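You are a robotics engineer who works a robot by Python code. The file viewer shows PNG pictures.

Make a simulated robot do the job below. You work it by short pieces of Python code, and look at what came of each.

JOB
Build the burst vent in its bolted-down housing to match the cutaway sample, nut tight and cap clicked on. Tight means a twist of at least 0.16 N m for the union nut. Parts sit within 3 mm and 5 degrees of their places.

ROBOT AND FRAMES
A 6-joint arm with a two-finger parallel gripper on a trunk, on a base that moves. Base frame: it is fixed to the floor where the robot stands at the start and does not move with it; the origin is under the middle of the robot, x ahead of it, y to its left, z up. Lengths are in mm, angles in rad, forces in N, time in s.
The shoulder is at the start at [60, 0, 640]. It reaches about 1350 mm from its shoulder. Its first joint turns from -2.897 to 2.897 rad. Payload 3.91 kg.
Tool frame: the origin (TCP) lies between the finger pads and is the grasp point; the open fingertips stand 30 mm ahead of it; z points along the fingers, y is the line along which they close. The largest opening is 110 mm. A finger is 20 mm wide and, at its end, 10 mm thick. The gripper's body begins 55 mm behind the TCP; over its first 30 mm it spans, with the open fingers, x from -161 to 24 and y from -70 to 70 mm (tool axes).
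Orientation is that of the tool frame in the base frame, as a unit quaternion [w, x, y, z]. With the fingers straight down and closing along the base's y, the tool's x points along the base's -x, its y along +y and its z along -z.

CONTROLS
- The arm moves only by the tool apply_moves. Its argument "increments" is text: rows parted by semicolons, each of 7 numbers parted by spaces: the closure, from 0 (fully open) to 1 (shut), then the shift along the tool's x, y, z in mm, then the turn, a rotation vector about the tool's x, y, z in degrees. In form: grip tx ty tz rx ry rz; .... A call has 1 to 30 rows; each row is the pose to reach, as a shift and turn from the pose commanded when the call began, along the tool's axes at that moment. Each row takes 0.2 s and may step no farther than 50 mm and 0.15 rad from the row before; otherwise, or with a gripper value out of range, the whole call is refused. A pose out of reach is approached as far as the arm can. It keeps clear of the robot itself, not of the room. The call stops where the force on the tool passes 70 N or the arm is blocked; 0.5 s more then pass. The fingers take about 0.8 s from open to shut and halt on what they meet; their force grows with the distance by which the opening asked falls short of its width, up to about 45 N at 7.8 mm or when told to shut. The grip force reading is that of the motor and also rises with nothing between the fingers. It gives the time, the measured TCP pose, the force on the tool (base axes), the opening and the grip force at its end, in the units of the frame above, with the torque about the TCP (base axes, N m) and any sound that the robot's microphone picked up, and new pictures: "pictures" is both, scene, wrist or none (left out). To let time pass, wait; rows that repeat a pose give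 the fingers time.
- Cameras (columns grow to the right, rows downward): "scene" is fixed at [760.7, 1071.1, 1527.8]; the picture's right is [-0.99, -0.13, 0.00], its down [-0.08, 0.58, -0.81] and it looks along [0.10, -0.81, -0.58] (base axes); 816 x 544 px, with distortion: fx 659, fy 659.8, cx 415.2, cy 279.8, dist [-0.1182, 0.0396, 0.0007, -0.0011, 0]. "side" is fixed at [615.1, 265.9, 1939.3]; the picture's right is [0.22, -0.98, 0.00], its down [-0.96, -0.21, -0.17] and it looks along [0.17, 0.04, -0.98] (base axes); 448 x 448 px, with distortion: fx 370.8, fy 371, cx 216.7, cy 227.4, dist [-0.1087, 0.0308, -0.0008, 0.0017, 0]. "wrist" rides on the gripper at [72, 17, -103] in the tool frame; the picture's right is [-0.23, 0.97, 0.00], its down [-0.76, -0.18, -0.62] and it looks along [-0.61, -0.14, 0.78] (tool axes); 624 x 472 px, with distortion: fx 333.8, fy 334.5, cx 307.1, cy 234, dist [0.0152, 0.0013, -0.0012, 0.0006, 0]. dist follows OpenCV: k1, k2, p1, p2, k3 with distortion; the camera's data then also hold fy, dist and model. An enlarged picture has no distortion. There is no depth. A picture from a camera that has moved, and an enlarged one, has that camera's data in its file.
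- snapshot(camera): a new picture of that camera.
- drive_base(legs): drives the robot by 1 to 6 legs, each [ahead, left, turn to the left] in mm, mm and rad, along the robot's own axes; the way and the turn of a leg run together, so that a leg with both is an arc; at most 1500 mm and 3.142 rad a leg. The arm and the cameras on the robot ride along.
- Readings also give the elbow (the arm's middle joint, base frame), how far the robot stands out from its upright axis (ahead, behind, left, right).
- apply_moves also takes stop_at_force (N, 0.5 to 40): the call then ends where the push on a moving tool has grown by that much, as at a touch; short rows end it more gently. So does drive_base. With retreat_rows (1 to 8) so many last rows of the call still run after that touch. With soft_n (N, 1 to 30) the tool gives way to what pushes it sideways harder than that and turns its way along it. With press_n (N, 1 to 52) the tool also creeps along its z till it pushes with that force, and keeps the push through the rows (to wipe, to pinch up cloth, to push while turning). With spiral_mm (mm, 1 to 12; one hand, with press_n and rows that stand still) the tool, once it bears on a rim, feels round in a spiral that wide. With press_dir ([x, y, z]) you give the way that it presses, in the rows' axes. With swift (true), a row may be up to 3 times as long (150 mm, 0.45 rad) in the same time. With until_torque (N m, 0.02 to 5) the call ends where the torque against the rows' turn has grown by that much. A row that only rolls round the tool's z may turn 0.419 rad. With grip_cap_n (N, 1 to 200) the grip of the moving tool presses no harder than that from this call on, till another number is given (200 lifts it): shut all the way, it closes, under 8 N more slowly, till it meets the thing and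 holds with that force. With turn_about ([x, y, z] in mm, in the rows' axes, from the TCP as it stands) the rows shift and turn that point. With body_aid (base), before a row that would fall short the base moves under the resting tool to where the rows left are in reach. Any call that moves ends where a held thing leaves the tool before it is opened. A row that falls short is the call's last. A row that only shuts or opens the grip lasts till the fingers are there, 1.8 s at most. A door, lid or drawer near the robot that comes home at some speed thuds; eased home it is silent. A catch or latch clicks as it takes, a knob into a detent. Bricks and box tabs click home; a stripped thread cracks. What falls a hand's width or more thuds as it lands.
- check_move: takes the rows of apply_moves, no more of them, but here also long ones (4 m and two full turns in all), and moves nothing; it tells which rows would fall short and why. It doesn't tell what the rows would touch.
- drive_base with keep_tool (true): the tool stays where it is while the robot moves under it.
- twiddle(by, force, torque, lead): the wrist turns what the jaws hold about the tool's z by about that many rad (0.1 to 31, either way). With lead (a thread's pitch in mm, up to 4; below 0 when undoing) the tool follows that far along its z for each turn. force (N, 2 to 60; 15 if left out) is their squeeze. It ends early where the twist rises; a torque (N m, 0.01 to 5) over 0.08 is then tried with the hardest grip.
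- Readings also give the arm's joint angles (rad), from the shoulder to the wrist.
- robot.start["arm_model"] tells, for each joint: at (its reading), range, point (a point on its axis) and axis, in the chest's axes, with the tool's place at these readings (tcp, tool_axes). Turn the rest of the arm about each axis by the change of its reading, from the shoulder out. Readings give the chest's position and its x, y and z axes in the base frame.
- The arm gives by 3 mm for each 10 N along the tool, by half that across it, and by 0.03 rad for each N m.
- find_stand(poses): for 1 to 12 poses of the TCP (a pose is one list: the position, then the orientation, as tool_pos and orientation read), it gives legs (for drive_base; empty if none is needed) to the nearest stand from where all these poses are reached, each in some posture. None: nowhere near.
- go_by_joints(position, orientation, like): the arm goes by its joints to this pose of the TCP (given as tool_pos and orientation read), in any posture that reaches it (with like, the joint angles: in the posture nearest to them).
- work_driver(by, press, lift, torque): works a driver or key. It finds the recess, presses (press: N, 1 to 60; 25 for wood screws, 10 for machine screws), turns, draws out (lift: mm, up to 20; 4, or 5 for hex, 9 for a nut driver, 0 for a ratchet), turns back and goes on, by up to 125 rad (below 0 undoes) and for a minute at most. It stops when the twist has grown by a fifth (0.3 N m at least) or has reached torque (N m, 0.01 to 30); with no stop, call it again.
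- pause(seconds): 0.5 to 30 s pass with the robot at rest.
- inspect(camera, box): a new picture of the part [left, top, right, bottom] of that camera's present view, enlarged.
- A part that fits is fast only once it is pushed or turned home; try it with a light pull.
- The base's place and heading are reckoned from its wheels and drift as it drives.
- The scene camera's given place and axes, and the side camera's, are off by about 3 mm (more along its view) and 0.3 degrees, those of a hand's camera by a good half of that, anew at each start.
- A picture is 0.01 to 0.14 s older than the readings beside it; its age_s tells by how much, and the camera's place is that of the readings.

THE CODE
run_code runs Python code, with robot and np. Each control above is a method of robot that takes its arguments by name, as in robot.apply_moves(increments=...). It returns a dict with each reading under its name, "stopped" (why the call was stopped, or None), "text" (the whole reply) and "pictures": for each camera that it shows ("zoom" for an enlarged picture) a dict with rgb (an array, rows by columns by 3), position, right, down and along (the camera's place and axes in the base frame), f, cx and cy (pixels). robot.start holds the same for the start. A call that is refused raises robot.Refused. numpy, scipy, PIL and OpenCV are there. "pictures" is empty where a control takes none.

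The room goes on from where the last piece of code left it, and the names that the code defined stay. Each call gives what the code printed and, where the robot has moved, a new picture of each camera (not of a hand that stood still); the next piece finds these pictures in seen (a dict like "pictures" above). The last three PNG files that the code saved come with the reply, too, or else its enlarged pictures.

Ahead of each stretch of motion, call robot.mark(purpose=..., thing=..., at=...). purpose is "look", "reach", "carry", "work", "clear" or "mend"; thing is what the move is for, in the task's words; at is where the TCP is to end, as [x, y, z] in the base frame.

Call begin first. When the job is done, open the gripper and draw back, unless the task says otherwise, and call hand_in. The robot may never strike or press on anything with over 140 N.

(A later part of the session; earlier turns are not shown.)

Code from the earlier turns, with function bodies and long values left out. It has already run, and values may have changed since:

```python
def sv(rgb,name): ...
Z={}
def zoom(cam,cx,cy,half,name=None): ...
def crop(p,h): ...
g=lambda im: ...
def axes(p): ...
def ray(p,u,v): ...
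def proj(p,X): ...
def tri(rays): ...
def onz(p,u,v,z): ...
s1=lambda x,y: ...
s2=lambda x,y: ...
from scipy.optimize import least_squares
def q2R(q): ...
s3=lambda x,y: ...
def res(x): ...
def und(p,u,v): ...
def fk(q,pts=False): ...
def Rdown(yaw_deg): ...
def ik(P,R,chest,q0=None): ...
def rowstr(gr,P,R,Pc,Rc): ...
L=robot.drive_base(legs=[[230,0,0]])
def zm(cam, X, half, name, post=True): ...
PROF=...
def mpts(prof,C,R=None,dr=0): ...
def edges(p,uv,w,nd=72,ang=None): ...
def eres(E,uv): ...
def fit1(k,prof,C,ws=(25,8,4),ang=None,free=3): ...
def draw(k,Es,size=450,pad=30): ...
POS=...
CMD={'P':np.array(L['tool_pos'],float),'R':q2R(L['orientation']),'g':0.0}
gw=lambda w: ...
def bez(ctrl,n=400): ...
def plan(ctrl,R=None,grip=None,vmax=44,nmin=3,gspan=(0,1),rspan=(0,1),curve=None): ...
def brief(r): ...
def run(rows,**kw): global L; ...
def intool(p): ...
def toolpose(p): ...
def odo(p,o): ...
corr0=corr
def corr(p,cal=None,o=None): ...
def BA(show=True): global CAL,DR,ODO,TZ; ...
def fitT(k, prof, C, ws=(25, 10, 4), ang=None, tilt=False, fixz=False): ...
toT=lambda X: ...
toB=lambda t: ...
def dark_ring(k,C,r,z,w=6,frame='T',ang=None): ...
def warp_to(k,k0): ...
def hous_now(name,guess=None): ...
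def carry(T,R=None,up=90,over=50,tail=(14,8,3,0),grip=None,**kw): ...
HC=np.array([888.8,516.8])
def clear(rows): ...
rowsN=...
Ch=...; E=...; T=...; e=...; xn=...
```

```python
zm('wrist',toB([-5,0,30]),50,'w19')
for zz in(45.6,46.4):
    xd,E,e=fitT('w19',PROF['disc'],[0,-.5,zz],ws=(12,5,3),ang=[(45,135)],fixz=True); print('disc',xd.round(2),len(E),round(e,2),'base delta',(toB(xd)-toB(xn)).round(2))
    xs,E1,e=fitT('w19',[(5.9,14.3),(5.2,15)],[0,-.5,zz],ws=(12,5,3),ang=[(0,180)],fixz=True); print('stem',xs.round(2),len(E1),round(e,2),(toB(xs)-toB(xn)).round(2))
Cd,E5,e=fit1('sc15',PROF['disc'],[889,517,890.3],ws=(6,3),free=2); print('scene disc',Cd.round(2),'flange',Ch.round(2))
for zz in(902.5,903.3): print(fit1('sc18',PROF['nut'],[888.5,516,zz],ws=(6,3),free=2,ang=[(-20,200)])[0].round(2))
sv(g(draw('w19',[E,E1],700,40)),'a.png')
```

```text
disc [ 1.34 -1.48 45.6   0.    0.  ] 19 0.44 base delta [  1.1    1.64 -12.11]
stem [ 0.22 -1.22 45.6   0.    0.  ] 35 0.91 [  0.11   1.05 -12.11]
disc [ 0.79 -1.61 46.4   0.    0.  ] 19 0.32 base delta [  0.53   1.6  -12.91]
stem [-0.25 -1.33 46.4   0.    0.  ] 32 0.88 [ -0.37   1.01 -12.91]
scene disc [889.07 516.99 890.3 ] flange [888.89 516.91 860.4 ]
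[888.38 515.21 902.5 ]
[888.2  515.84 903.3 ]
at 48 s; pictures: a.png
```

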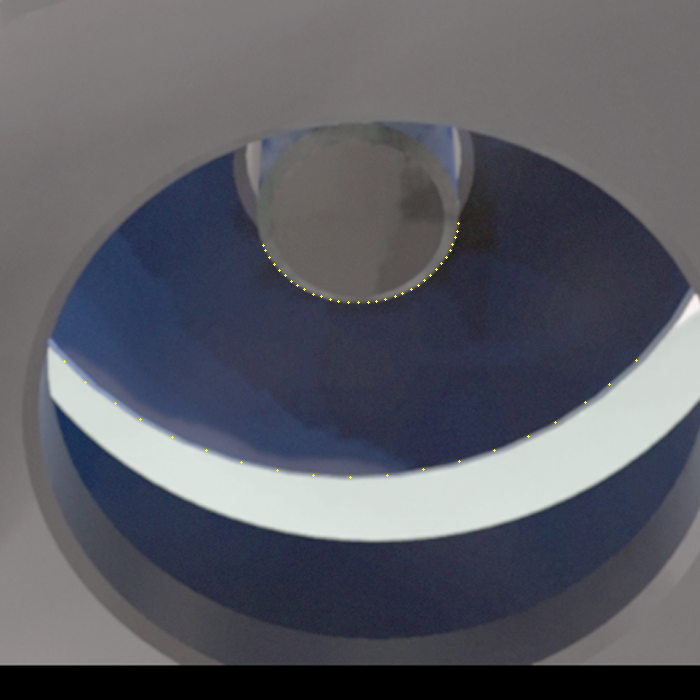

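```python
HX=CMD['P'][:2]+[.3,.7]; R=CMD['R']
robot.mark(purpose='carry',thing='union nut',at=[*HX,917])
rows=[(1,np.r_[HX,z],R) for z in[935.5,934,932.5,931,928,925,922.5,920,918,916,914]]
run(rows,stop_at_force=8); CMD['P'][:2]=HX
def nut_state(name,zg):
    zm('wrist',toB([0,0,20]),105,'w'+name); zm('scene',POS['hous']+[0,0,30],45,'sc'+name)
    xn,E,e=fitT('w'+name,PROF['nut'],[0,0,33],ws=(12,6,4),tilt=True); print('nut in tool',xn.round(2),len(E),round(e,2),'tcp',toolpose(Z['w'+name])[0].round(1))
    sv(np.hstack([g(Z['sc'+name]['rgb'])[:471,100:700],g(g(Z['w'+name]['rgb']))[:471]]),'a.png')
nut_state('20',0)
```

```text
clock: 50.9
tool_pos: [889.1, 516.5, 921.2]
orientation: [0.0, 0.987, 0.158, -0.001]
wrist_force: [0.0, 0.7, 0.9]
wrist_torque: [0.01, 0.0, -0.03]
width: 58.9
grip_force: 26.4
joint angles: [-0.721, 0.333, 0.0, 1.422, 0.0, 1.384, -2.742]
joints allow a turn about the tool's z of: [5.76, -0.175]
stopped in row 11: the force on the tool changed by as much as was asked; the commanded pose now lies on the row's line, as far along as the tool got
stopped: stopped in row 11: the force on the tool changed by as much as was asked; the commanded pose now lies on the row's line, as far along as the tool got | cmd [889.1 516.5 921.2]
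nut in tool [-0.11 -0.19 33.45 -0.58 -0.41] 63 1.05 tcp [889.2 516.  921.7]
at 51 s; pictures: scene, wrist, side, a.png
```

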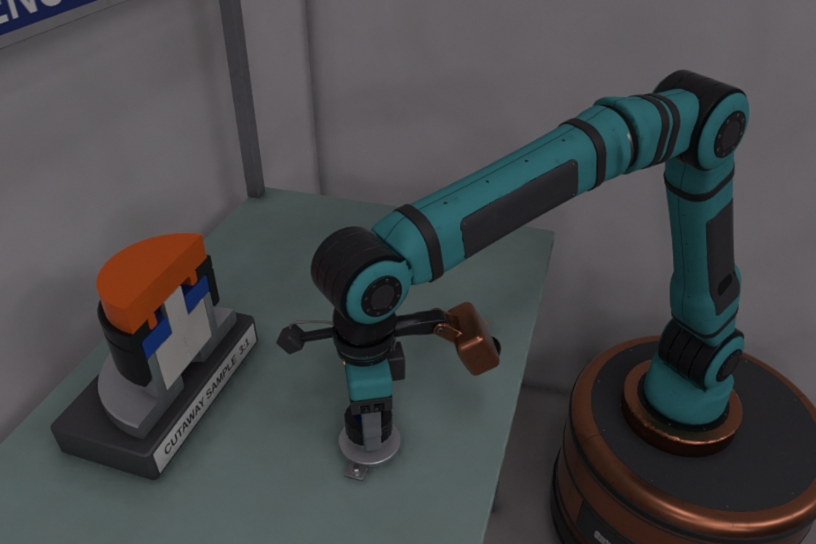

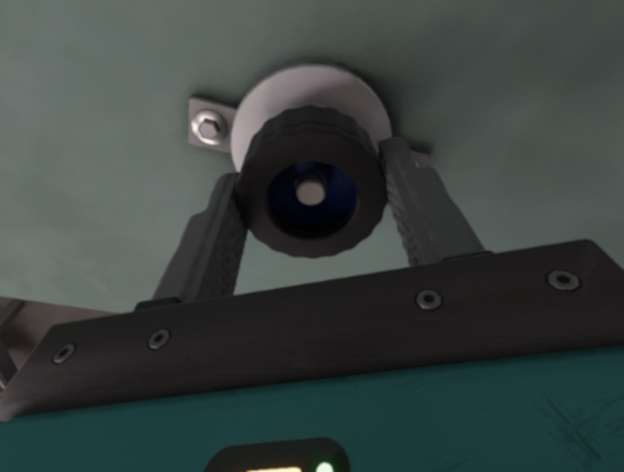

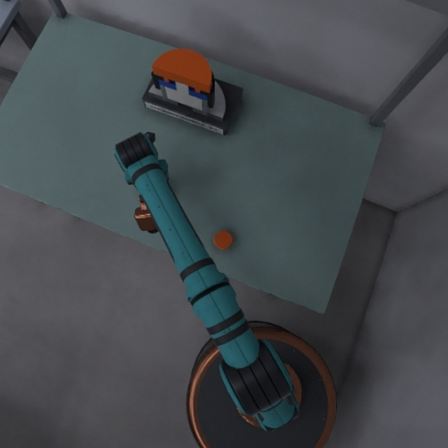

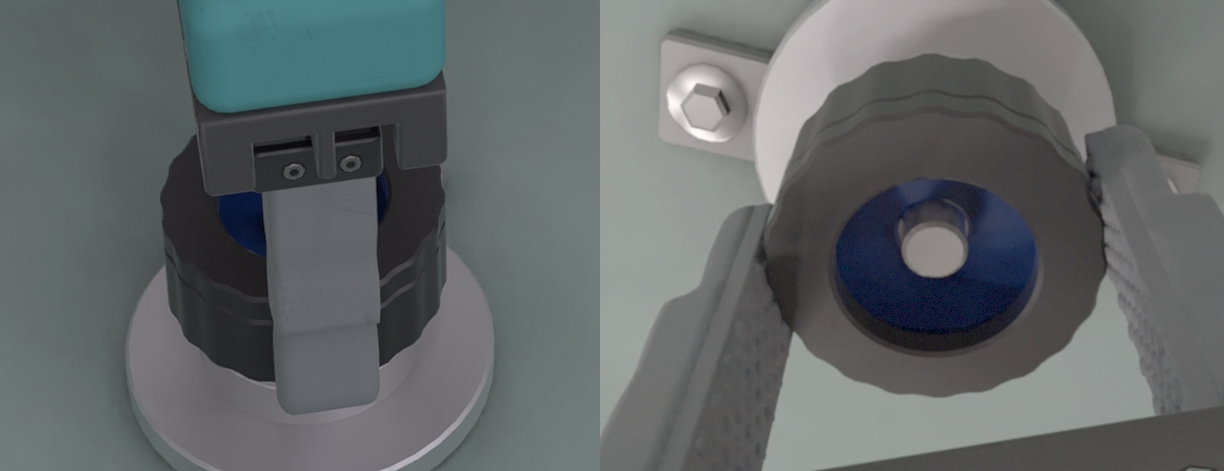

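```python
YAW=198.
def roll(degs,shift=(0,0,0),grip=1,dz=0,**kw):
    global L,YAW
    t=CMD['R'].T@np.array(shift,float); gs=grip if hasattr(grip,'__len__') else [grip]*len(degs)
    inc='; '.join('%.4f %.2f %.2f %.2f 0 0 %.2f'%(gg,t[0],t[1],t[2]+dz*abs(a/degs[-1]),a) for gg,a in zip(gs,degs))
    j0=L['joint angles'][6]; kw.setdefault('pictures','none')
    L=robot.apply_moves(increments=inc,**kw); brief(L)
    turned=np.degrees(L['joint angles'][6]-j0)
    YAW-=turned if L['stopped'] else degs[-1]
    CMD['R']=Rdown(YAW); CMD['P']=CMD['P']+shift-np.array([0,0,dz]); CMD['g']=gs[-1]
    if 'press_n' in kw or L['stopped']: CMD['P'][2]=L['tool_pos'][2]
    print('turned',round(turned,1),'yaw',YAW,'stopped',L['stopped'])
def ramp(total,vmax=22):
    for n in range(3,31):
        v=np.minimum(1,np.minimum(np.arange(1,n+1),np.arange(n,0,-1))/3.); 
        if abs(total)/v.sum()<=vmax: return list(np.cumsum(v)/v.sum()*total)
print(min(clear([(1,CMD['P']-[0,0,8],Rdown(a)) for a in range(0,360,3)])))
robot.mark(purpose='work',thing='union nut',at=[889.1,517.1,918])
roll(ramp(322,21),shift=(-.4,-.3,0),press_n=6,until_torque=0.25)
nut_state('21',0)
```

```text
47
clock: 55.8
tool_pos: [887.8, 517.1, 918.4]
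orientation: [0.001, 0.881, 0.473, -0.001]
wrist_force: [-0.5, 1.5, 3.8]
wrist_torque: [0.02, -0.04, 0.04]
width: 58.9
grip_force: 26.4
joint angles: [-0.723, 0.333, 0.0, 1.426, -0.002, 1.379, 2.875]
joints allow a turn about the tool's z of: [0.0, -5.76]
turned 321.8 yaw -124.0 stopped None
nut in tool [-0.25 -0.24 33.68 -0.28 -0.84] 59 1.06 tcp [889.  517.4 920.7]
at 56 s; pictures: scene, wrist, side, a.png
```

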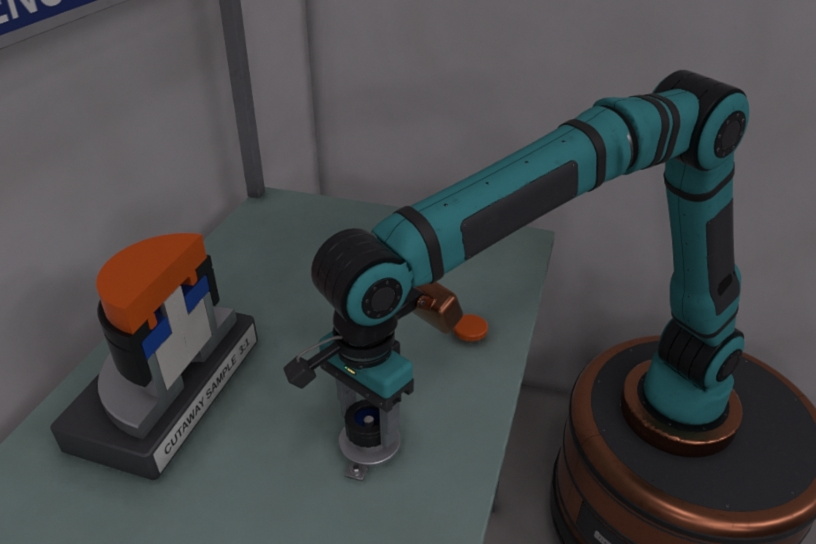

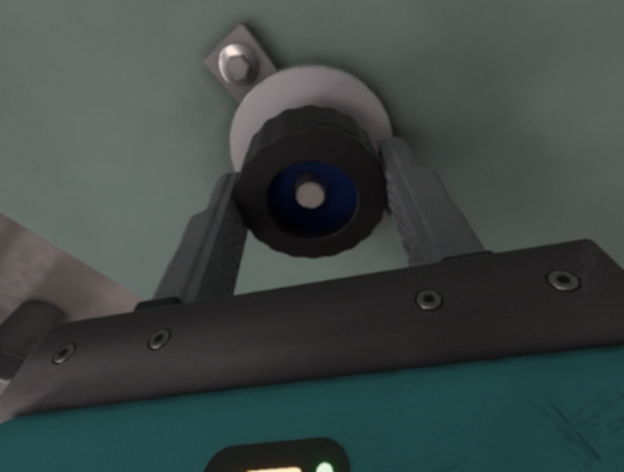

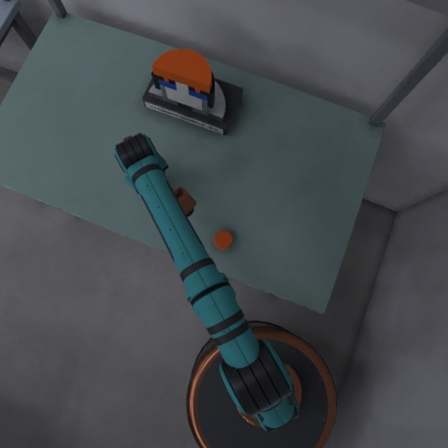

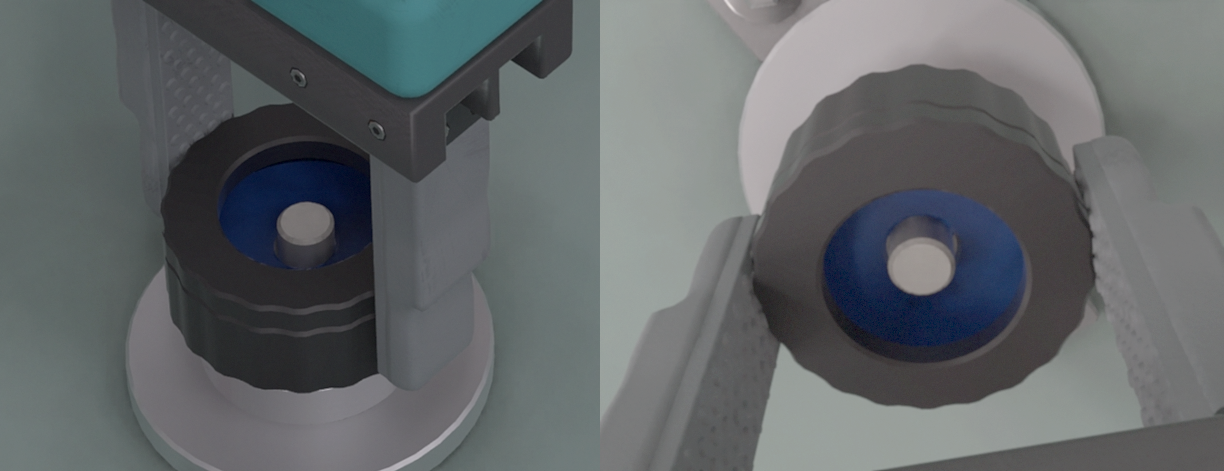

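```python
def fitz(k,prof,z,ang,ws=(10,4,3),xy=(888.9,516.9)):
    p=corr(Z[k])
    for w in ws:
        E=edges(p,proj(p,mpts(prof,np.r_[xy,z])),w,nd=180,ang=ang)
        s=least_squares(lambda x:eres(E,proj(p,mpts(prof,np.r_[xy,x]))),[z],loss='cauchy',f_scale=2); z=s.x[0]
    return round(z,2),len(E),round(np.std(s.fun),2)
for k,z in(('sc20',888),('sc21',886)): print(k,fitz(k,PROF['nut'],z,[(100,160)]))
def stemz(k):
    out=[]
    for prof in([(5.9,14.3),(5.2,15)],):
        p=corr0(intool(Z[k])); Ru=np.diag([-1.,1,-1]); y=np.array([-.2,Z[k]['P'][2]-890.3])
        for w in(10,4,3):
            E=edges(p,proj(p,mpts(prof,np.r_[-.2,y],Ru)),w,ang=[(0,180)]); y=least_squares(lambda x:eres(E,proj(p,mpts(prof,np.r_[-.2,x],Ru))),y,loss='cauchy').x
    return y.round(2)
print(stemz('w20'),stemz('w21'))
```

```text
sc20 (np.float64(888.2), 31, np.float64(0.99))
sc21 (np.float64(885.91), 31, np.float64(0.98))
[-0.33 29.92] [-0.65 28.12]
at 56 s; pictures: none, as the robot has not moved
```

```python
def regrip(back,cap):
    roll([0.01],grip=gw(71))
    if L['width']<66: raise RuntimeError('not open')
    a=ramp(-back,23); roll(a+[a[-1]],shift=(0,0,.9),grip=[gw(71)]*len(a)+[1],grip_cap_n=cap)
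robot.mark(purpose='work',thing='union nut',at=[889.1,517.1,917])
regrip(322,9)
if 57<L['width']<62:
    roll(ramp(322,21),press_n=4,until_torque=0.2)
nut_state('22',0); print(fitz('sc22',PROF['nut'],883.7,[(100,160)]))
```

```text
clock: 57.1
tool_pos: [886.9, 516.0, 916.6]
orientation: [0.001, 0.881, 0.473, -0.002]
wrist_force: [0.7, -0.2, 0.9]
wrist_torque: [-0.01, -0.02, 0.01]
width: 71.0
grip_force: 0.0
joint angles: [-0.723, 0.332, 0.0, 1.431, -0.002, 1.377, 2.875]
joints allow a turn about the tool's z of: [0.0, -5.76]
turned 0.0 yaw -124.01 stopped None
clock: 61.7
tool_pos: [887.1, 517.1, 918.3]
orientation: [0.002, 0.987, 0.158, -0.003]
wrist_force: [-0.5, 0.6, 0.9]
wrist_torque: [0.01, -0.01, -0.01]
width: 58.7
grip_force: 11.5
joint angles: [-0.721, 0.333, 0.0, 1.428, -0.002, 1.382, -2.74]
joints allow a turn about the tool's z of: [5.76, -0.175]
turned -321.7 yaw 197.99 stopped None
clock: 66.7
tool_pos: [886.5, 516.7, 913.4]
orientation: [0.002, 0.882, 0.471, 0.001]
wrist_force: [-0.9, 1.6, 3.8]
wrist_torque: [0.03, 0.03, 0.07]
width: 58.7
grip_force: 11.3
joint angles: [-0.723, 0.332, 0.0, 1.435, -0.003, 1.37, 2.88]
joints allow a turn about the tool's z of: [0.0, -5.76]
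turned 322.0 yaw -124.00999999999999 stopped None
nut in tool [ 9.600e-01 -1.000e-02  3.127e+01 -1.100e+00  3.700e-01] 51 0.86 tcp [888.5 516.3 915. ]
(np.float64(883.67), 31, np.float64(1.04))
at 67 s; pictures: scene, wrist, side, a.png
```

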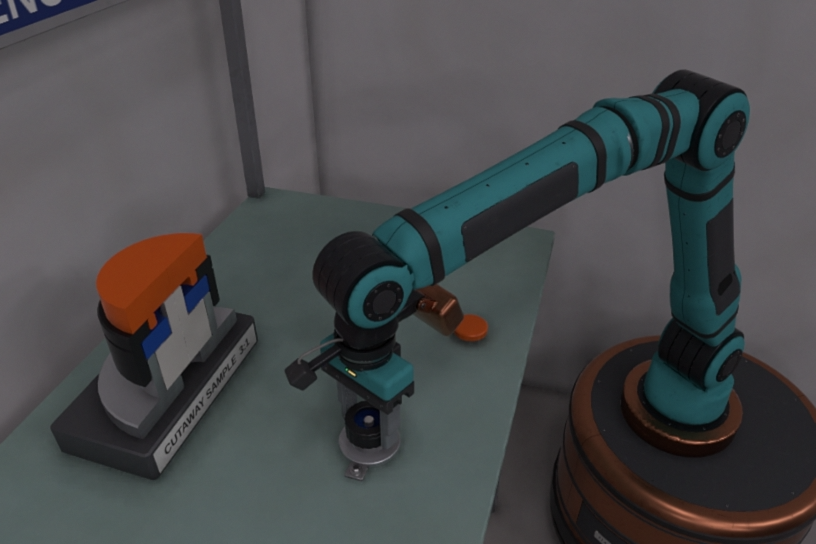

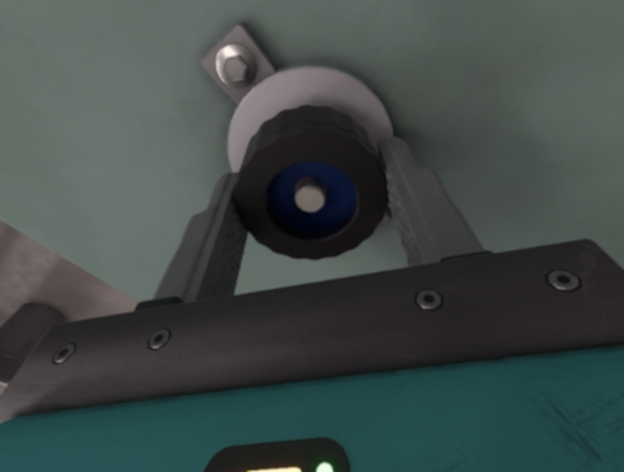

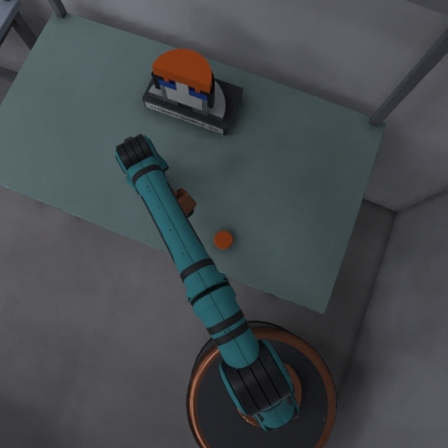

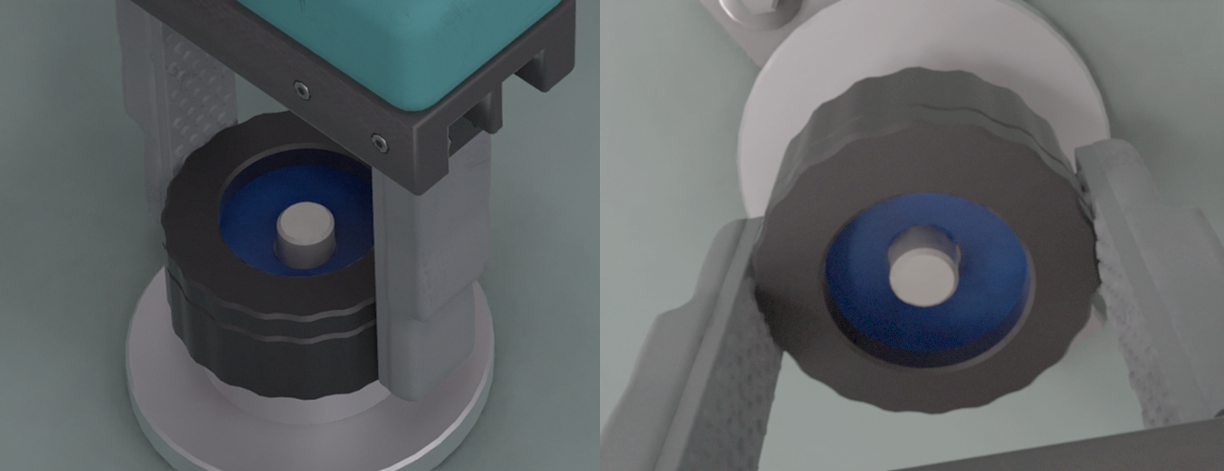

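```python
def regrip(back,cap,shift):
    roll([0.01],grip=gw(71))
    if L['width']<66: raise RuntimeError('not open')
    a=ramp(-back,23); roll(a+[a[-1]],shift=shift,grip=[gw(71)]*len(a)+[1],grip_cap_n=cap)
CMD['P'][:2]=[887.7,516.5]
robot.mark(purpose='work',thing='union nut',at=[888.7,517,913])
regrip(322,9,(1.0,.45,1.8))
if 57<L['width']<62:
    roll(ramp(322,21),press_n=4,until_torque=0.2)
nut_state('23',0); print(fitz('sc23',PROF['nut'],881.5,[(100,160)]))
```

```text
clock: 67.4
tool_pos: [888.5, 517.2, 913.1]
orientation: [0.002, 0.882, 0.471, 0.0]
wrist_force: [-0.6, 0.3, 0.2]
wrist_torque: [-0.01, 0.0, -0.04]
width: 70.6
grip_force: 0.0
joint angles: [-0.723, 0.333, 0.0, 1.435, -0.003, 1.37, 2.882]
joints allow a turn about the tool's z of: [0.0, -5.76]
turned 0.1 yaw -124.02 stopped None
clock: 72.1
tool_pos: [888.4, 516.7, 916.4]
orientation: [0.002, 0.987, 0.158, -0.003]
wrist_force: [-1.0, 0.8, -0.2]
wrist_torque: [0.0, -0.04, 0.0]
width: 59.5
grip_force: 8.4
joint angles: [-0.721, 0.337, 0.0, 1.426, -0.002, 1.381, -2.74]
joints allow a turn about the tool's z of: [5.76, -0.175]
turned -322.1 yaw 197.98000000000002 stopped None
clock: 77.1
tool_pos: [887.3, 516.8, 913.0]
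orientation: [-0.001, 0.882, 0.47, -0.001]
wrist_force: [-4.2, 0.9, 3.8]
wrist_torque: [0.04, -0.04, 0.04]
width: 59.2
grip_force: 7.9
joint angles: [-0.719, 0.335, 0.0, 1.435, 0.003, 1.37, 2.878]
joints allow a turn about the tool's z of: [0.0, -5.76]
turned 321.9 yaw -124.01999999999998 stopped None
nut in tool [ 0.11  0.1  32.14 -1.13 -1.39] 60 1.02 tcp [888.7 516.5 913.7]
(np.float64(881.44), 31, np.float64(1.01))
at 77 s; pictures: scene, wrist, side, a.png
```

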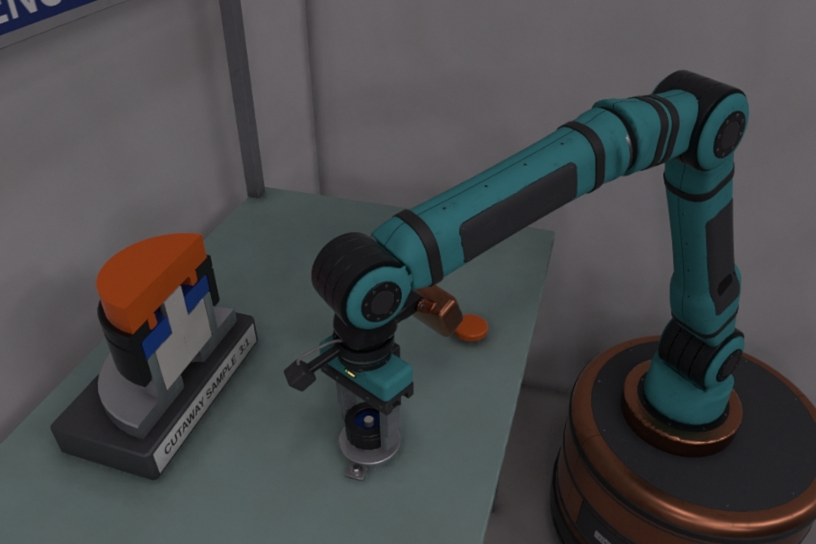

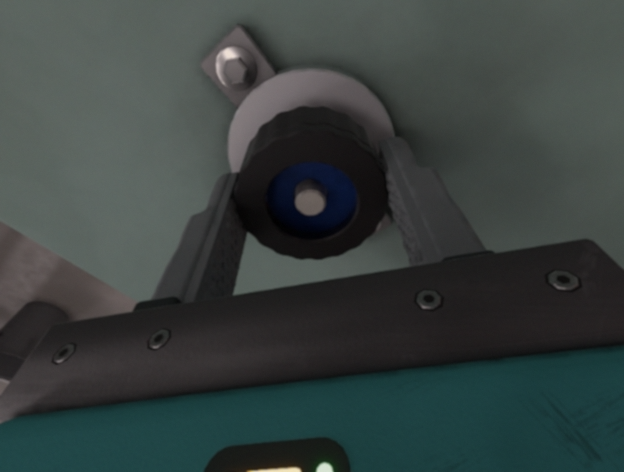

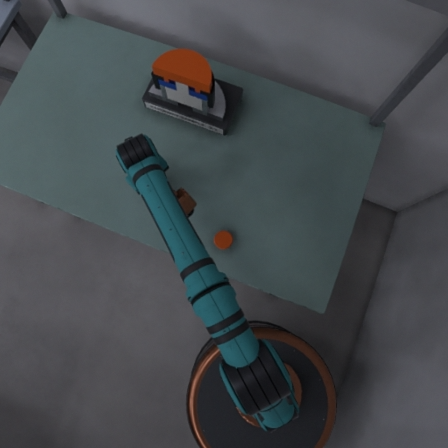

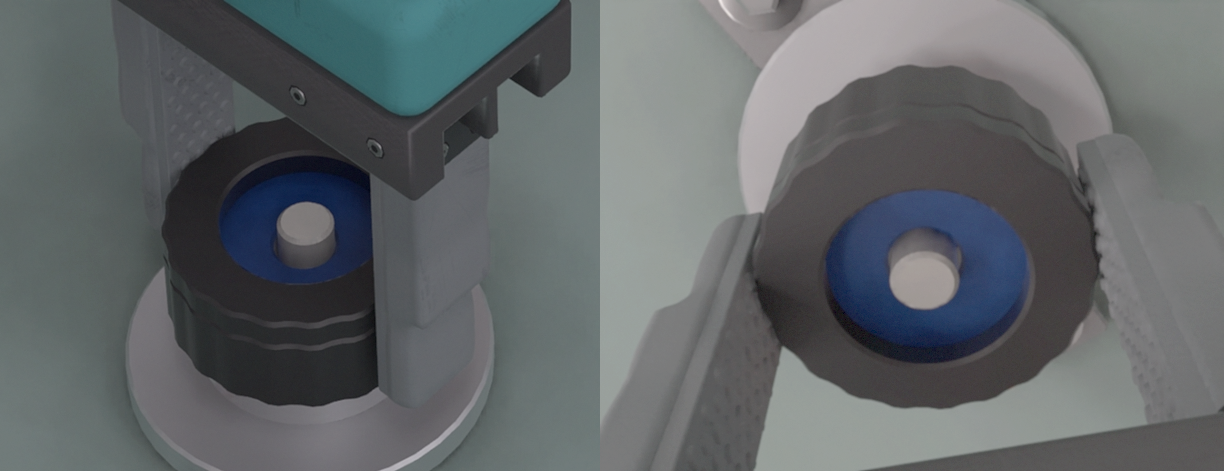

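```python
robot.mark(purpose='work',thing='union nut',at=[888.5,517,912])
regrip(190,9,(-.4,.1,1.2))
if 57<L['width']<62:
    a=list(np.cumsum([6,12,15,15,14,12,9,7,5]+[3.5]*21)); print(a[-1])
    roll(a,press_n=3,until_torque=0.22)
nut_state('24',0); print(fitz('sc24',PROF['nut'],880.6,[(100,160)]))
```

```text
clock: 78.6
tool_pos: [888.2, 516.8, 911.9]
orientation: [-0.001, 0.882, 0.47, -0.001]
wrist_force: [0.6, 0.2, -0.5]
wrist_torque: [0.0, 0.02, -0.02]
width: 71.5
grip_force: 0.1
joint angles: [-0.719, 0.335, 0.0, 1.435, 0.003, 1.368, 2.878]
joints allow a turn about the tool's z of: [0.0, -5.76]
turned 0.0 yaw -124.02999999999999 stopped None
clock: 82.3
tool_pos: [887.8, 516.7, 914.0]
orientation: [0.0, -0.545, 0.838, -0.002]
wrist_force: [-0.7, -0.2, -1.0]
wrist_torque: [0.04, 0.02, -0.02]
width: 59.7
grip_force: 12.3
joint angles: [-0.721, 0.335, 0.0, 1.433, 0.0, 1.372, -0.436]
joints allow a turn about the tool's z of: [3.316, -2.443]
turned -189.9 yaw 65.97000000000001 stopped None
168.5
clock: 85.7
tool_pos: [888.2, 517.4, 912.8]
orientation: [-0.001, 0.323, 0.946, 0.002]
wrist_force: [0.4, -0.5, 0.6]
wrist_torque: [0.02, -0.03, -0.24]
width: 59.4
grip_force: 11.8
joint angles: [-0.721, 0.333, 0.0, 1.436, 0.002, 1.367, 1.372]
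joints allow a turn about the tool's z of: [1.571, -4.363]
stopped in row 13: the torque grew by the amount asked; the commanded pose is now the measured one
turned 103.6 yaw -37.620769359652826 stopped stopped in row 13: the torque grew by the amount asked; the commanded pose is now the measured one
nut in tool [ 0.32 -0.07 32.73 -0.76 -1.01] 55 1.01 tcp [889.3 518.2 913.4]
(np.float64(880.75), 15, np.float64(1.04))
at 86 s; pictures: scene, wrist, side, a.png
```

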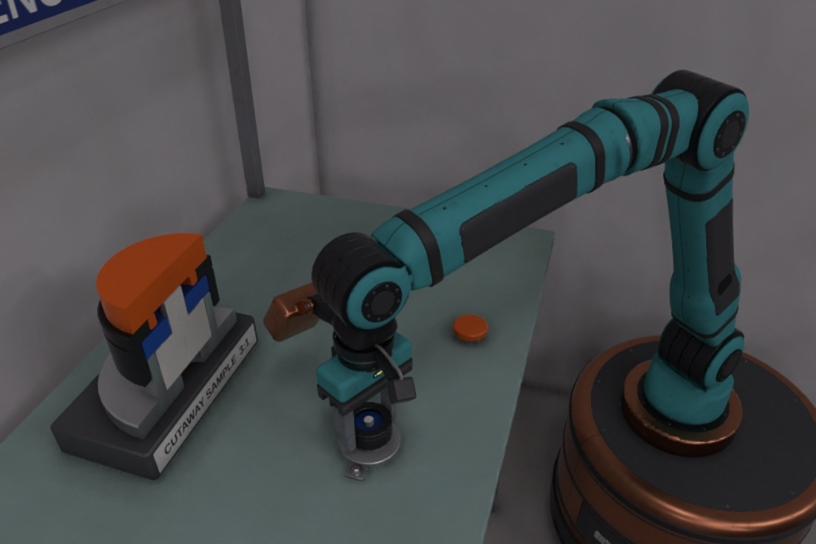

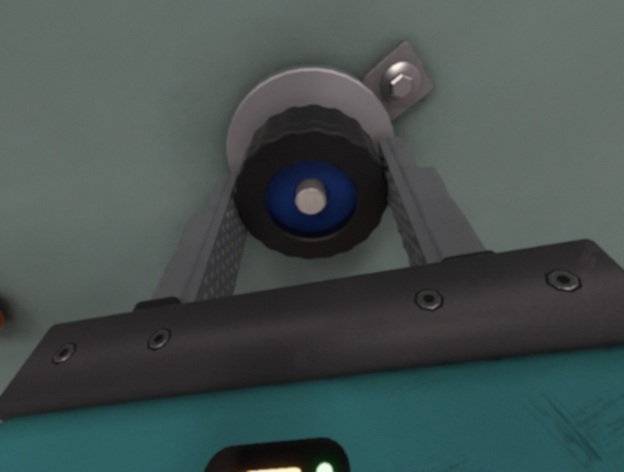

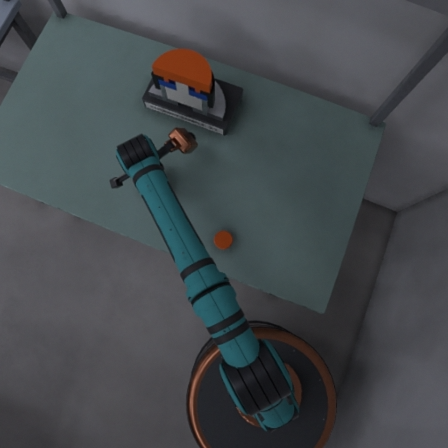

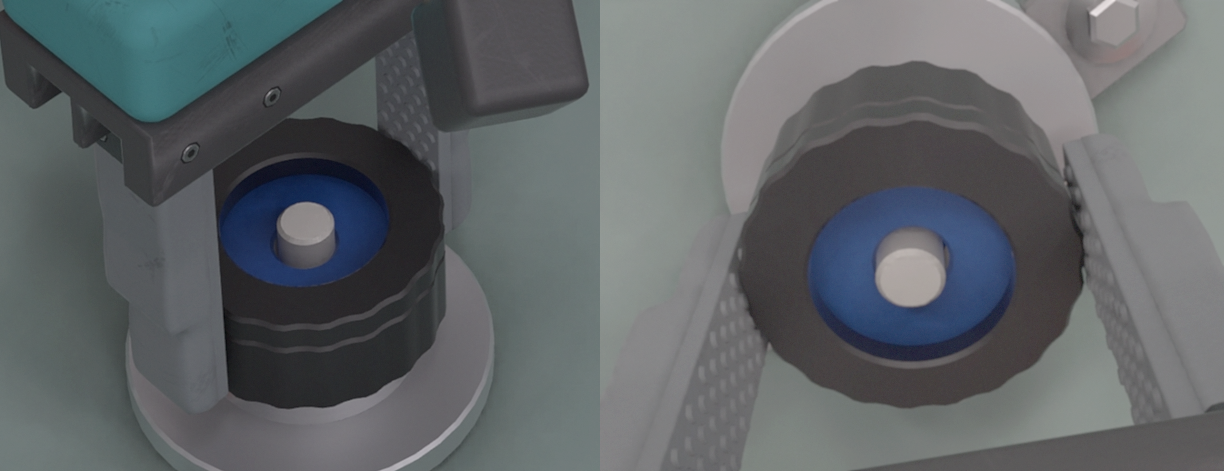

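```python
CMD['P'][:]=[888.7,517.3,913.0]
robot.mark(purpose='work',thing='union nut',at=list(CMD['P']))
roll([1,2])
```

```text
clock: 86.4
tool_pos: [888.2, 517.4, 912.8]
orientation: [-0.001, 0.332, 0.943, 0.001]
wrist_force: [-0.3, -3.2, 1.9]
wrist_torque: [0.08, -0.08, 0.25]
width: 59.4
grip_force: 11.6
joint angles: [-0.721, 0.333, 0.0, 1.436, 0.002, 1.365, 1.393]
joints allow a turn about the tool's z of: [1.571, -4.363]
turned 1.2 yaw -39.620769359652826 stopped None
at 86 s; pictures: scene, wrist, side
```

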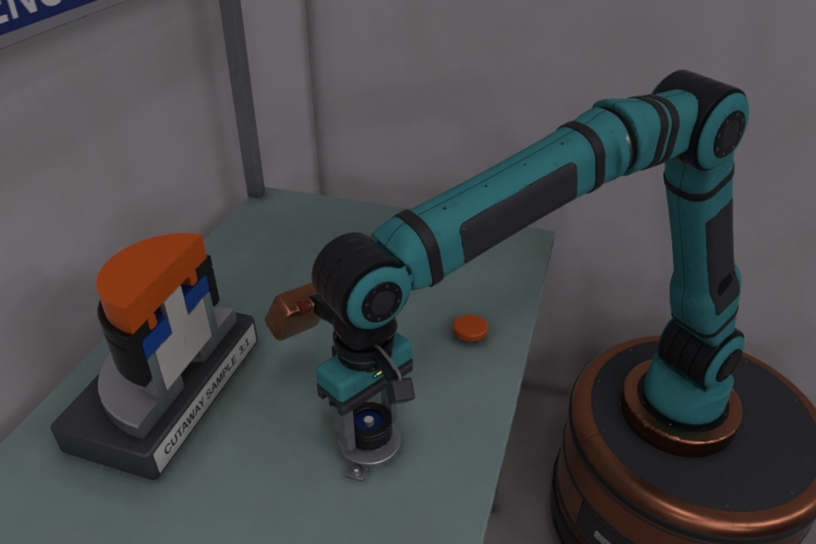

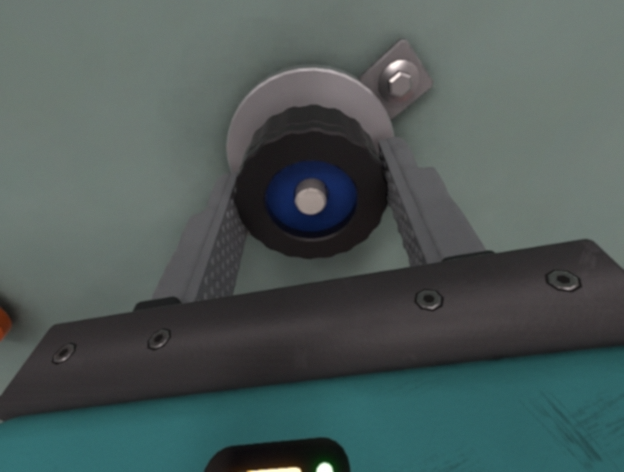

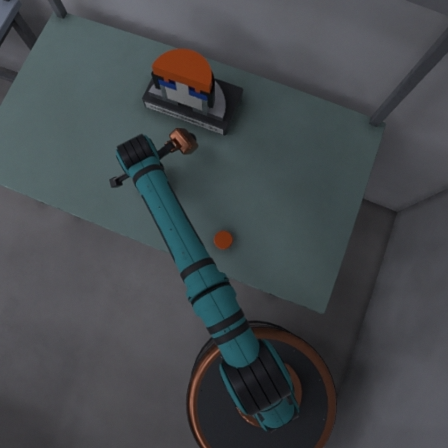

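```python
robot.mark(purpose='clear',thing='union nut',at=list(CMD['P']))
roll([0.01],grip=gw(76),grip_cap_n=200)
zm('scene',POS['cap']+[0,0,12],45,'tmp'); Cc=fit1('tmp',PROF['cap'],POS['cap'],ws=(8,3),free=2)[0]; print(Cc)
POS['cap'][2]=860.5
if L['width']>68:
    T=np.r_[POS['cap'][:2],922.]
    robot.mark(purpose='reach',thing='cap',at=list(T))
    rows=plan([CMD['P']+[0,0,85],CMD['P']+[-3,-6,75],T+[15,30,55],T+[0,0,40],T+[0,0,8]],R=Rdown(-10),vmax=36); rows+=[(CMD['g'],T+[0,0,z],Rdown(-10)) for z in(3,0)]
    print([r[1].round().tolist() for r in rows],min(clear(rows)))
    run(rows)
    zm('wrist',POS['cap']+[0,0,12],80,'w25')
    xc,E,e=fitT('w25',PROF['cap'],toT(POS['cap'])); print(xc.round(2),toB(xc).round(2),len(E),e); print(toolpose(Z['w25'])[0])
    zm('scene',POS['hous']+[0,0,30],45,'sc25'); print(fitz('sc25',PROF['nut'],880.6,[(20,160),(200,340)])); sv(draw('w25',[E],600,40),'a.png'); sv(g(Z['sc25']['rgb']),'b.png')
```

```text
clock: 87.0
tool_pos: [888.1, 517.2, 910.8]
orientation: [-0.001, 0.336, 0.942, 0.002]
wrist_force: [0.0, -0.9, 0.2]
wrist_torque: [0.0, 0.03, -0.03]
width: 76.5
grip_force: 0.0
joint angles: [-0.721, 0.333, 0.0, 1.438, 0.002, 1.365, 1.4]
joints allow a turn about the tool's z of: [1.571, -4.363]
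turned 0.4 yaw -39.630769359652824 stopped None
[773.36537003 280.8015531  861.07739609]
[[889.0, 517.0, 920.0], [888.0, 516.0, 941.0], [882.0, 503.0, 967.0], [868.0, 474.0, 978.0], [852.0, 443.0, 980.0], [837.0, 412.0, 978.0], [822.0, 381.0, 975.0], [807.0, 350.0, 970.0], [792.0, 320.0, 963.0], [780.0, 294.0, 953.0], [774.0, 282.0, 937.0], [773.0, 281.0, 930.0], [773.0, 281.0, 925.0], [773.0, 281.0, 922.0]] 56
clock: 90.3
tool_pos: [774.3, 278.4, 922.1]
orientation: [-0.002, 0.082, 0.997, 0.001]
wrist_force: [0.6, 0.1, 0.0]
wrist_torque: [0.03, -0.03, 0.0]
width: 76.5
grip_force: 0.1
joint angles: [-0.531, -0.054, 0.0, 1.901, 0.003, 1.293, 0.689]
joints allow a turn about the tool's z of: [2.269, -3.665]
stopped: None | cmd [773.4 281.  922. ]
[ 1.65  2.02 62.04  0.    0.  ] [772.09 283.31 859.96] 71 0.4609593639760637
[772.80812348 279.3856675  922.40881992]
(np.float64(880.85), 142, np.float64(1.0))
at 90 s; pictures: scene, wrist, side, a.png, b.png
```

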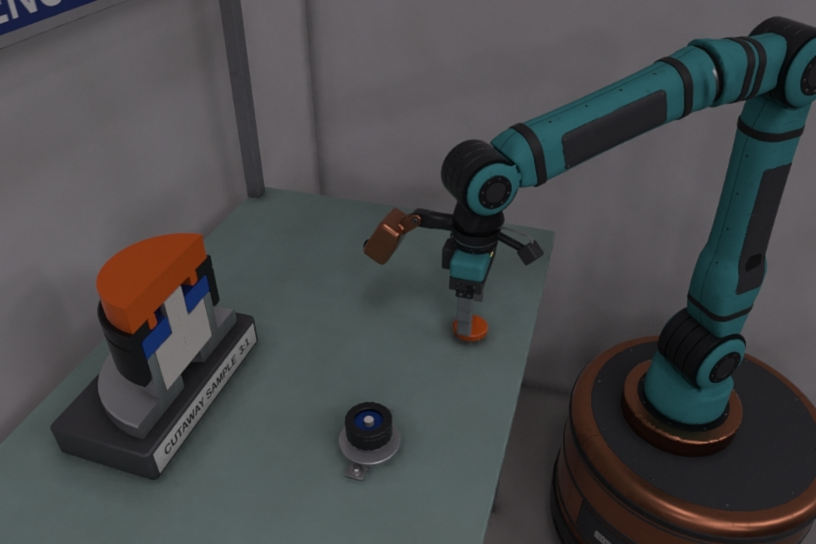

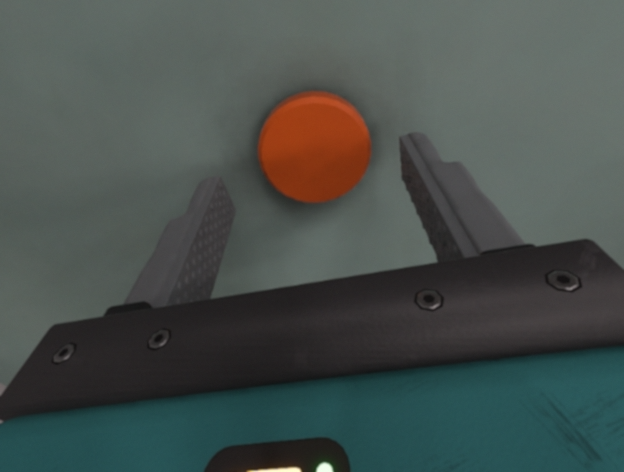

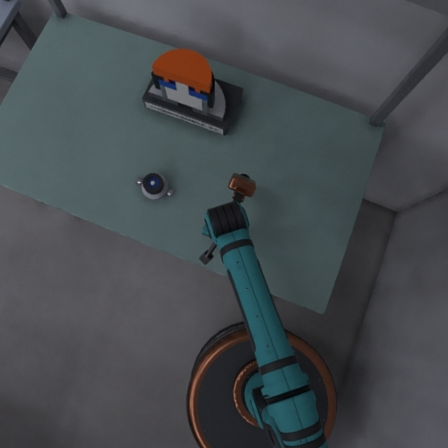

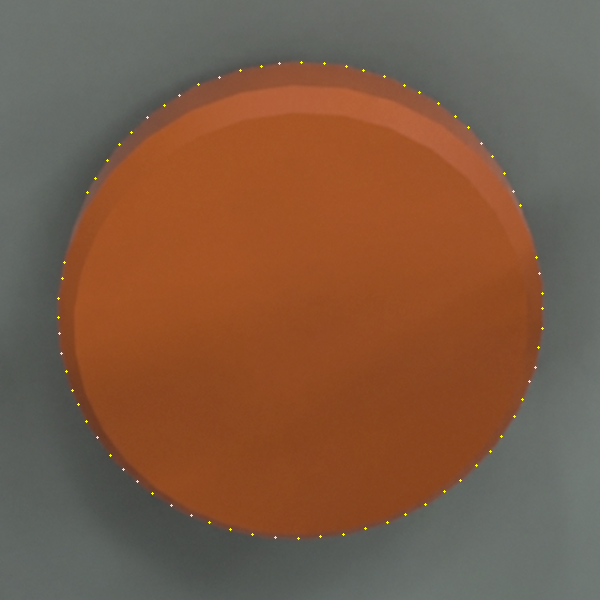

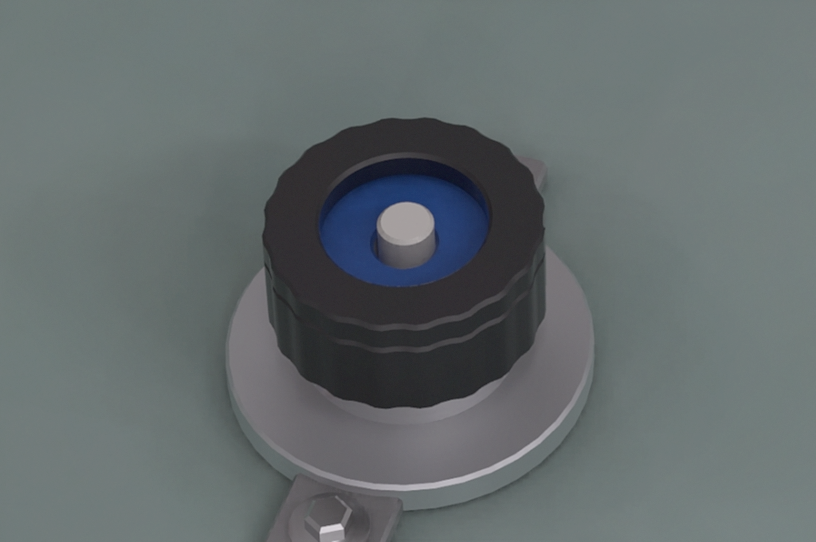

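```python
T=np.array([772.9,281.7,897.8])
robot.mark(purpose='reach',thing='cap',at=list(T))
rows=plan([T],grip=gw(66),nmin=5)+[(gw(62),T,CMD['R']),(1,T,CMD['R'])]
run(rows)
zm('wrist',POS['cap']+[0,0,12],85,'w26')
xc,E,e=fitT('w26',PROF['cap'],[0,0,37.6],ws=(14,6,3)); print(xc.round(2),toB(xc).round(2),len(E),e); print(fitT('w26',PROF['cap'],xc[:3],ws=(4,3),tilt=True)[0].round(2),toolpose(Z['w26'])[0])
sv(draw('w26',[E],600,60),'a.png')
```

```text
clock: 92.8
tool_pos: [774.2, 280.4, 897.6]
orientation: [0.001, 0.082, 0.997, 0.0]
wrist_force: [-0.3, 0.7, -0.2]
mean force: [-0.51, -0.28, 0.21]
wrist_torque: [0.02, 0.0, 0.03]
width: 52.4
grip_force: 45.4
joint angles: [-0.534, -0.045, 0.0, 1.937, -0.002, 1.246, 0.695]
joints allow a turn about the tool's z of: [2.269, -3.665]
stopped: None | cmd [772.9 281.7 897.8]
[ 1.29 -0.16 37.02  0.    0.  ] [771.6  281.77 860.78] 59 0.7091093882123318
[ 1.92 -0.11 36.56  0.08  1.98] [772.41379967 280.56752664 898.32243633]
at 93 s; pictures: scene, wrist, side, a.png
```

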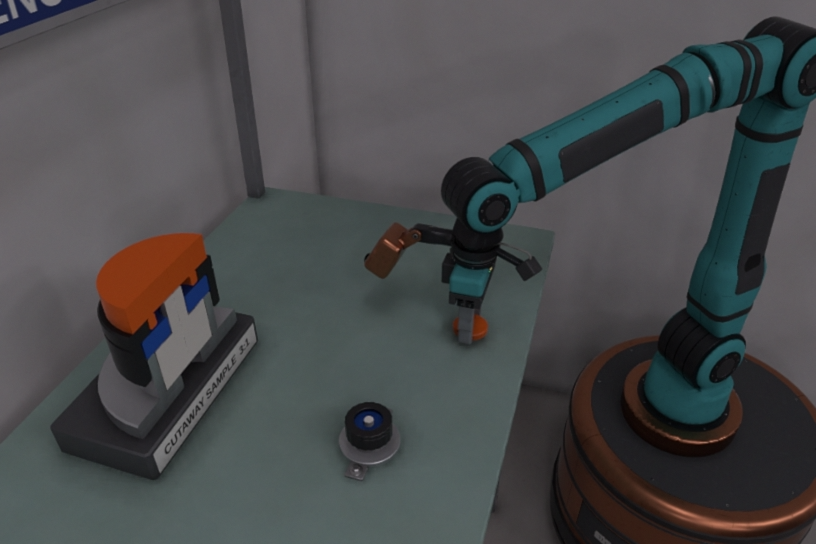

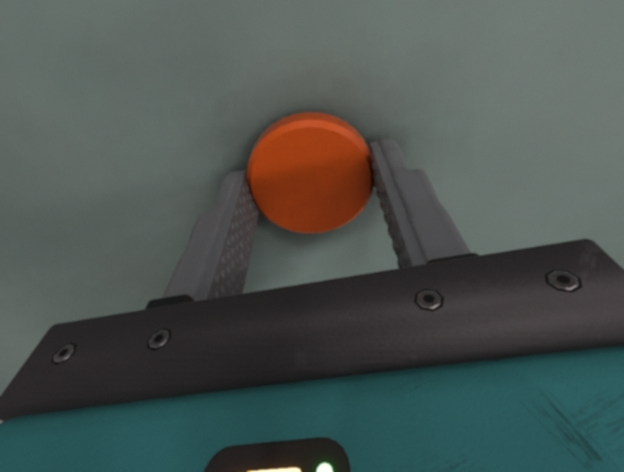

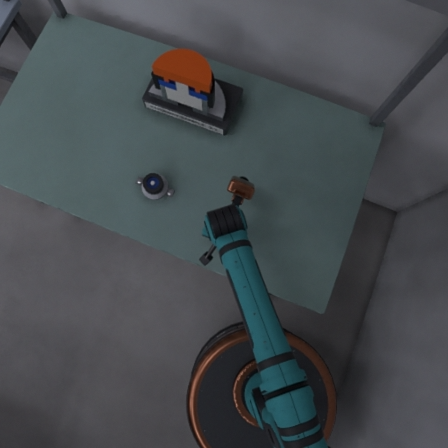

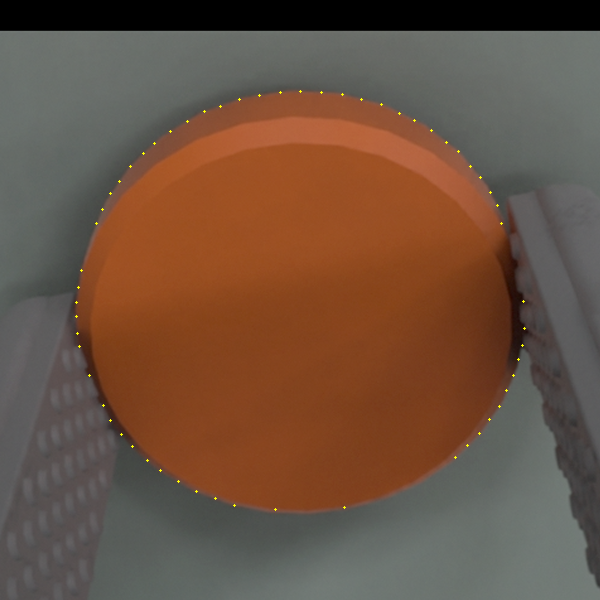

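```python
R=Rdown(0); T=np.r_[HC+[1.2,.3],947.5]
robot.mark(purpose='carry',thing='cap',at=list(T))
rows=carry(T,R=R,up=75,over=42,tail=(17,12,8,5,2,0),vmax=30); print([r[1].round().tolist() for r in rows],min(clear(rows))); run(rows)
def cap_state(n,zc):
    zm('wrist',POS['hous']+[0,0,35],100,'w'+n); zm('scene',POS['hous']+[0,0,35],45,'sc'+n)
    xc,E,e=fitT('w'+n,PROF['cap'],[1.2,0,37.2],ws=(8,3)); print('cap in tool',xc.round(2),len(E),round(e,2),'tilt',fitT('w'+n,PROF['cap'],xc[:3],ws=(4,3),tilt=True)[0].round(2))
    zt=(toolpose(Z['w'+n])[0][2]+L['tool_pos'][2]+zc)/3; print('tcp',toolpose(Z['w'+n])[0].round(1),zt)
    xn,E2,e=fitT('w'+n,PROF['nut'],[1,0,zt-880.3],ws=(12,5,3),ang=[(195,345)],fixz=True); print('nut in tool',xn.round(2),len(E2),round(e,2),'delta',(toB(xn)-toB(xc)).round(2))
    xh,E3,e=fitT('w'+n,PROF['flange'],[1,0,zt-860.2],ws=(10,5,3),ang=[(160,380)],fixz=True); print('flange in tool',xh.round(2),len(E3),round(e,2),'delta',(toB(xh)-toB(xc)).round(2))
    C,E4,e=fit1('sc'+n,PROF['cap'],[889,517,zt-xc[2]+.3],ws=(12,3),free=2); print('scene cap',C.round(2),len(E4),round(e,2),'delta',(CN[:2]-C[:2]).round(2))
    sv(np.hstack([draw('sc'+n,[E4],650,90),draw('w'+n,[E,E2,E3],650)]),'a.png')
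CN=fit1('sc25',PROF['nut'],[888.9,516.9,880.75],ws=(4,3),free=2)[0]; print(CN)
cap_state('27',947)
```

```text
[[773.0, 282.0, 903.0], [773.0, 283.0, 918.0], [777.0, 290.0, 940.0], [786.0, 308.0, 957.0], [798.0, 332.0, 968.0], [810.0, 357.0, 974.0], [823.0, 382.0, 978.0], [836.0, 408.0, 982.0], [848.0, 433.0, 984.0], [861.0, 459.0, 985.0], [873.0, 483.0, 984.0], [883.0, 504.0, 981.0], [889.0, 516.0, 974.0], [890.0, 517.0, 970.0], [890.0, 517.0, 964.0], [890.0, 517.0, 960.0], [890.0, 517.0, 956.0], [890.0, 517.0, 952.0], [890.0, 517.0, 950.0], [890.0, 517.0, 948.0]] 49
clock: 97.2
tool_pos: [889.9, 517.4, 947.6]
orientation: [-0.001, -0.005, 1.0, 0.0]
wrist_force: [0.1, 0.2, 0.0]
wrist_torque: [0.0, 0.01, 0.03]
width: 52.4
grip_force: 44.9
joint angles: [-0.719, 0.332, 0.0, 1.377, 0.0, 1.431, 0.705]
joints allow a turn about the tool's z of: [2.269, -3.665]
stopped: None | cmd [890.  517.1 947.5]
[888.86240425 516.93493753 880.75      ]
cap in tool [ 1.34 -0.15 37.32  0.    0.  ] 69 0.78 tilt [ 2.01 -0.07 36.52 -0.05  1.79]
tcp [889.3 516.5 947.2] 947.2613536887224
nut in tool [ 2.54  0.08 66.96  0.    0.  ] 25 1.09 delta [ -1.2    0.23 -29.64]
flange in tool [ 2.55  0.31 87.06  0.    0.  ] 27 0.69 delta [ -1.21   0.46 -49.74]
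scene cap [890.35 515.79 910.24] 55 0.69 delta [-1.49  1.14]
at 97 s; pictures: scene, wrist, side, a.png
```

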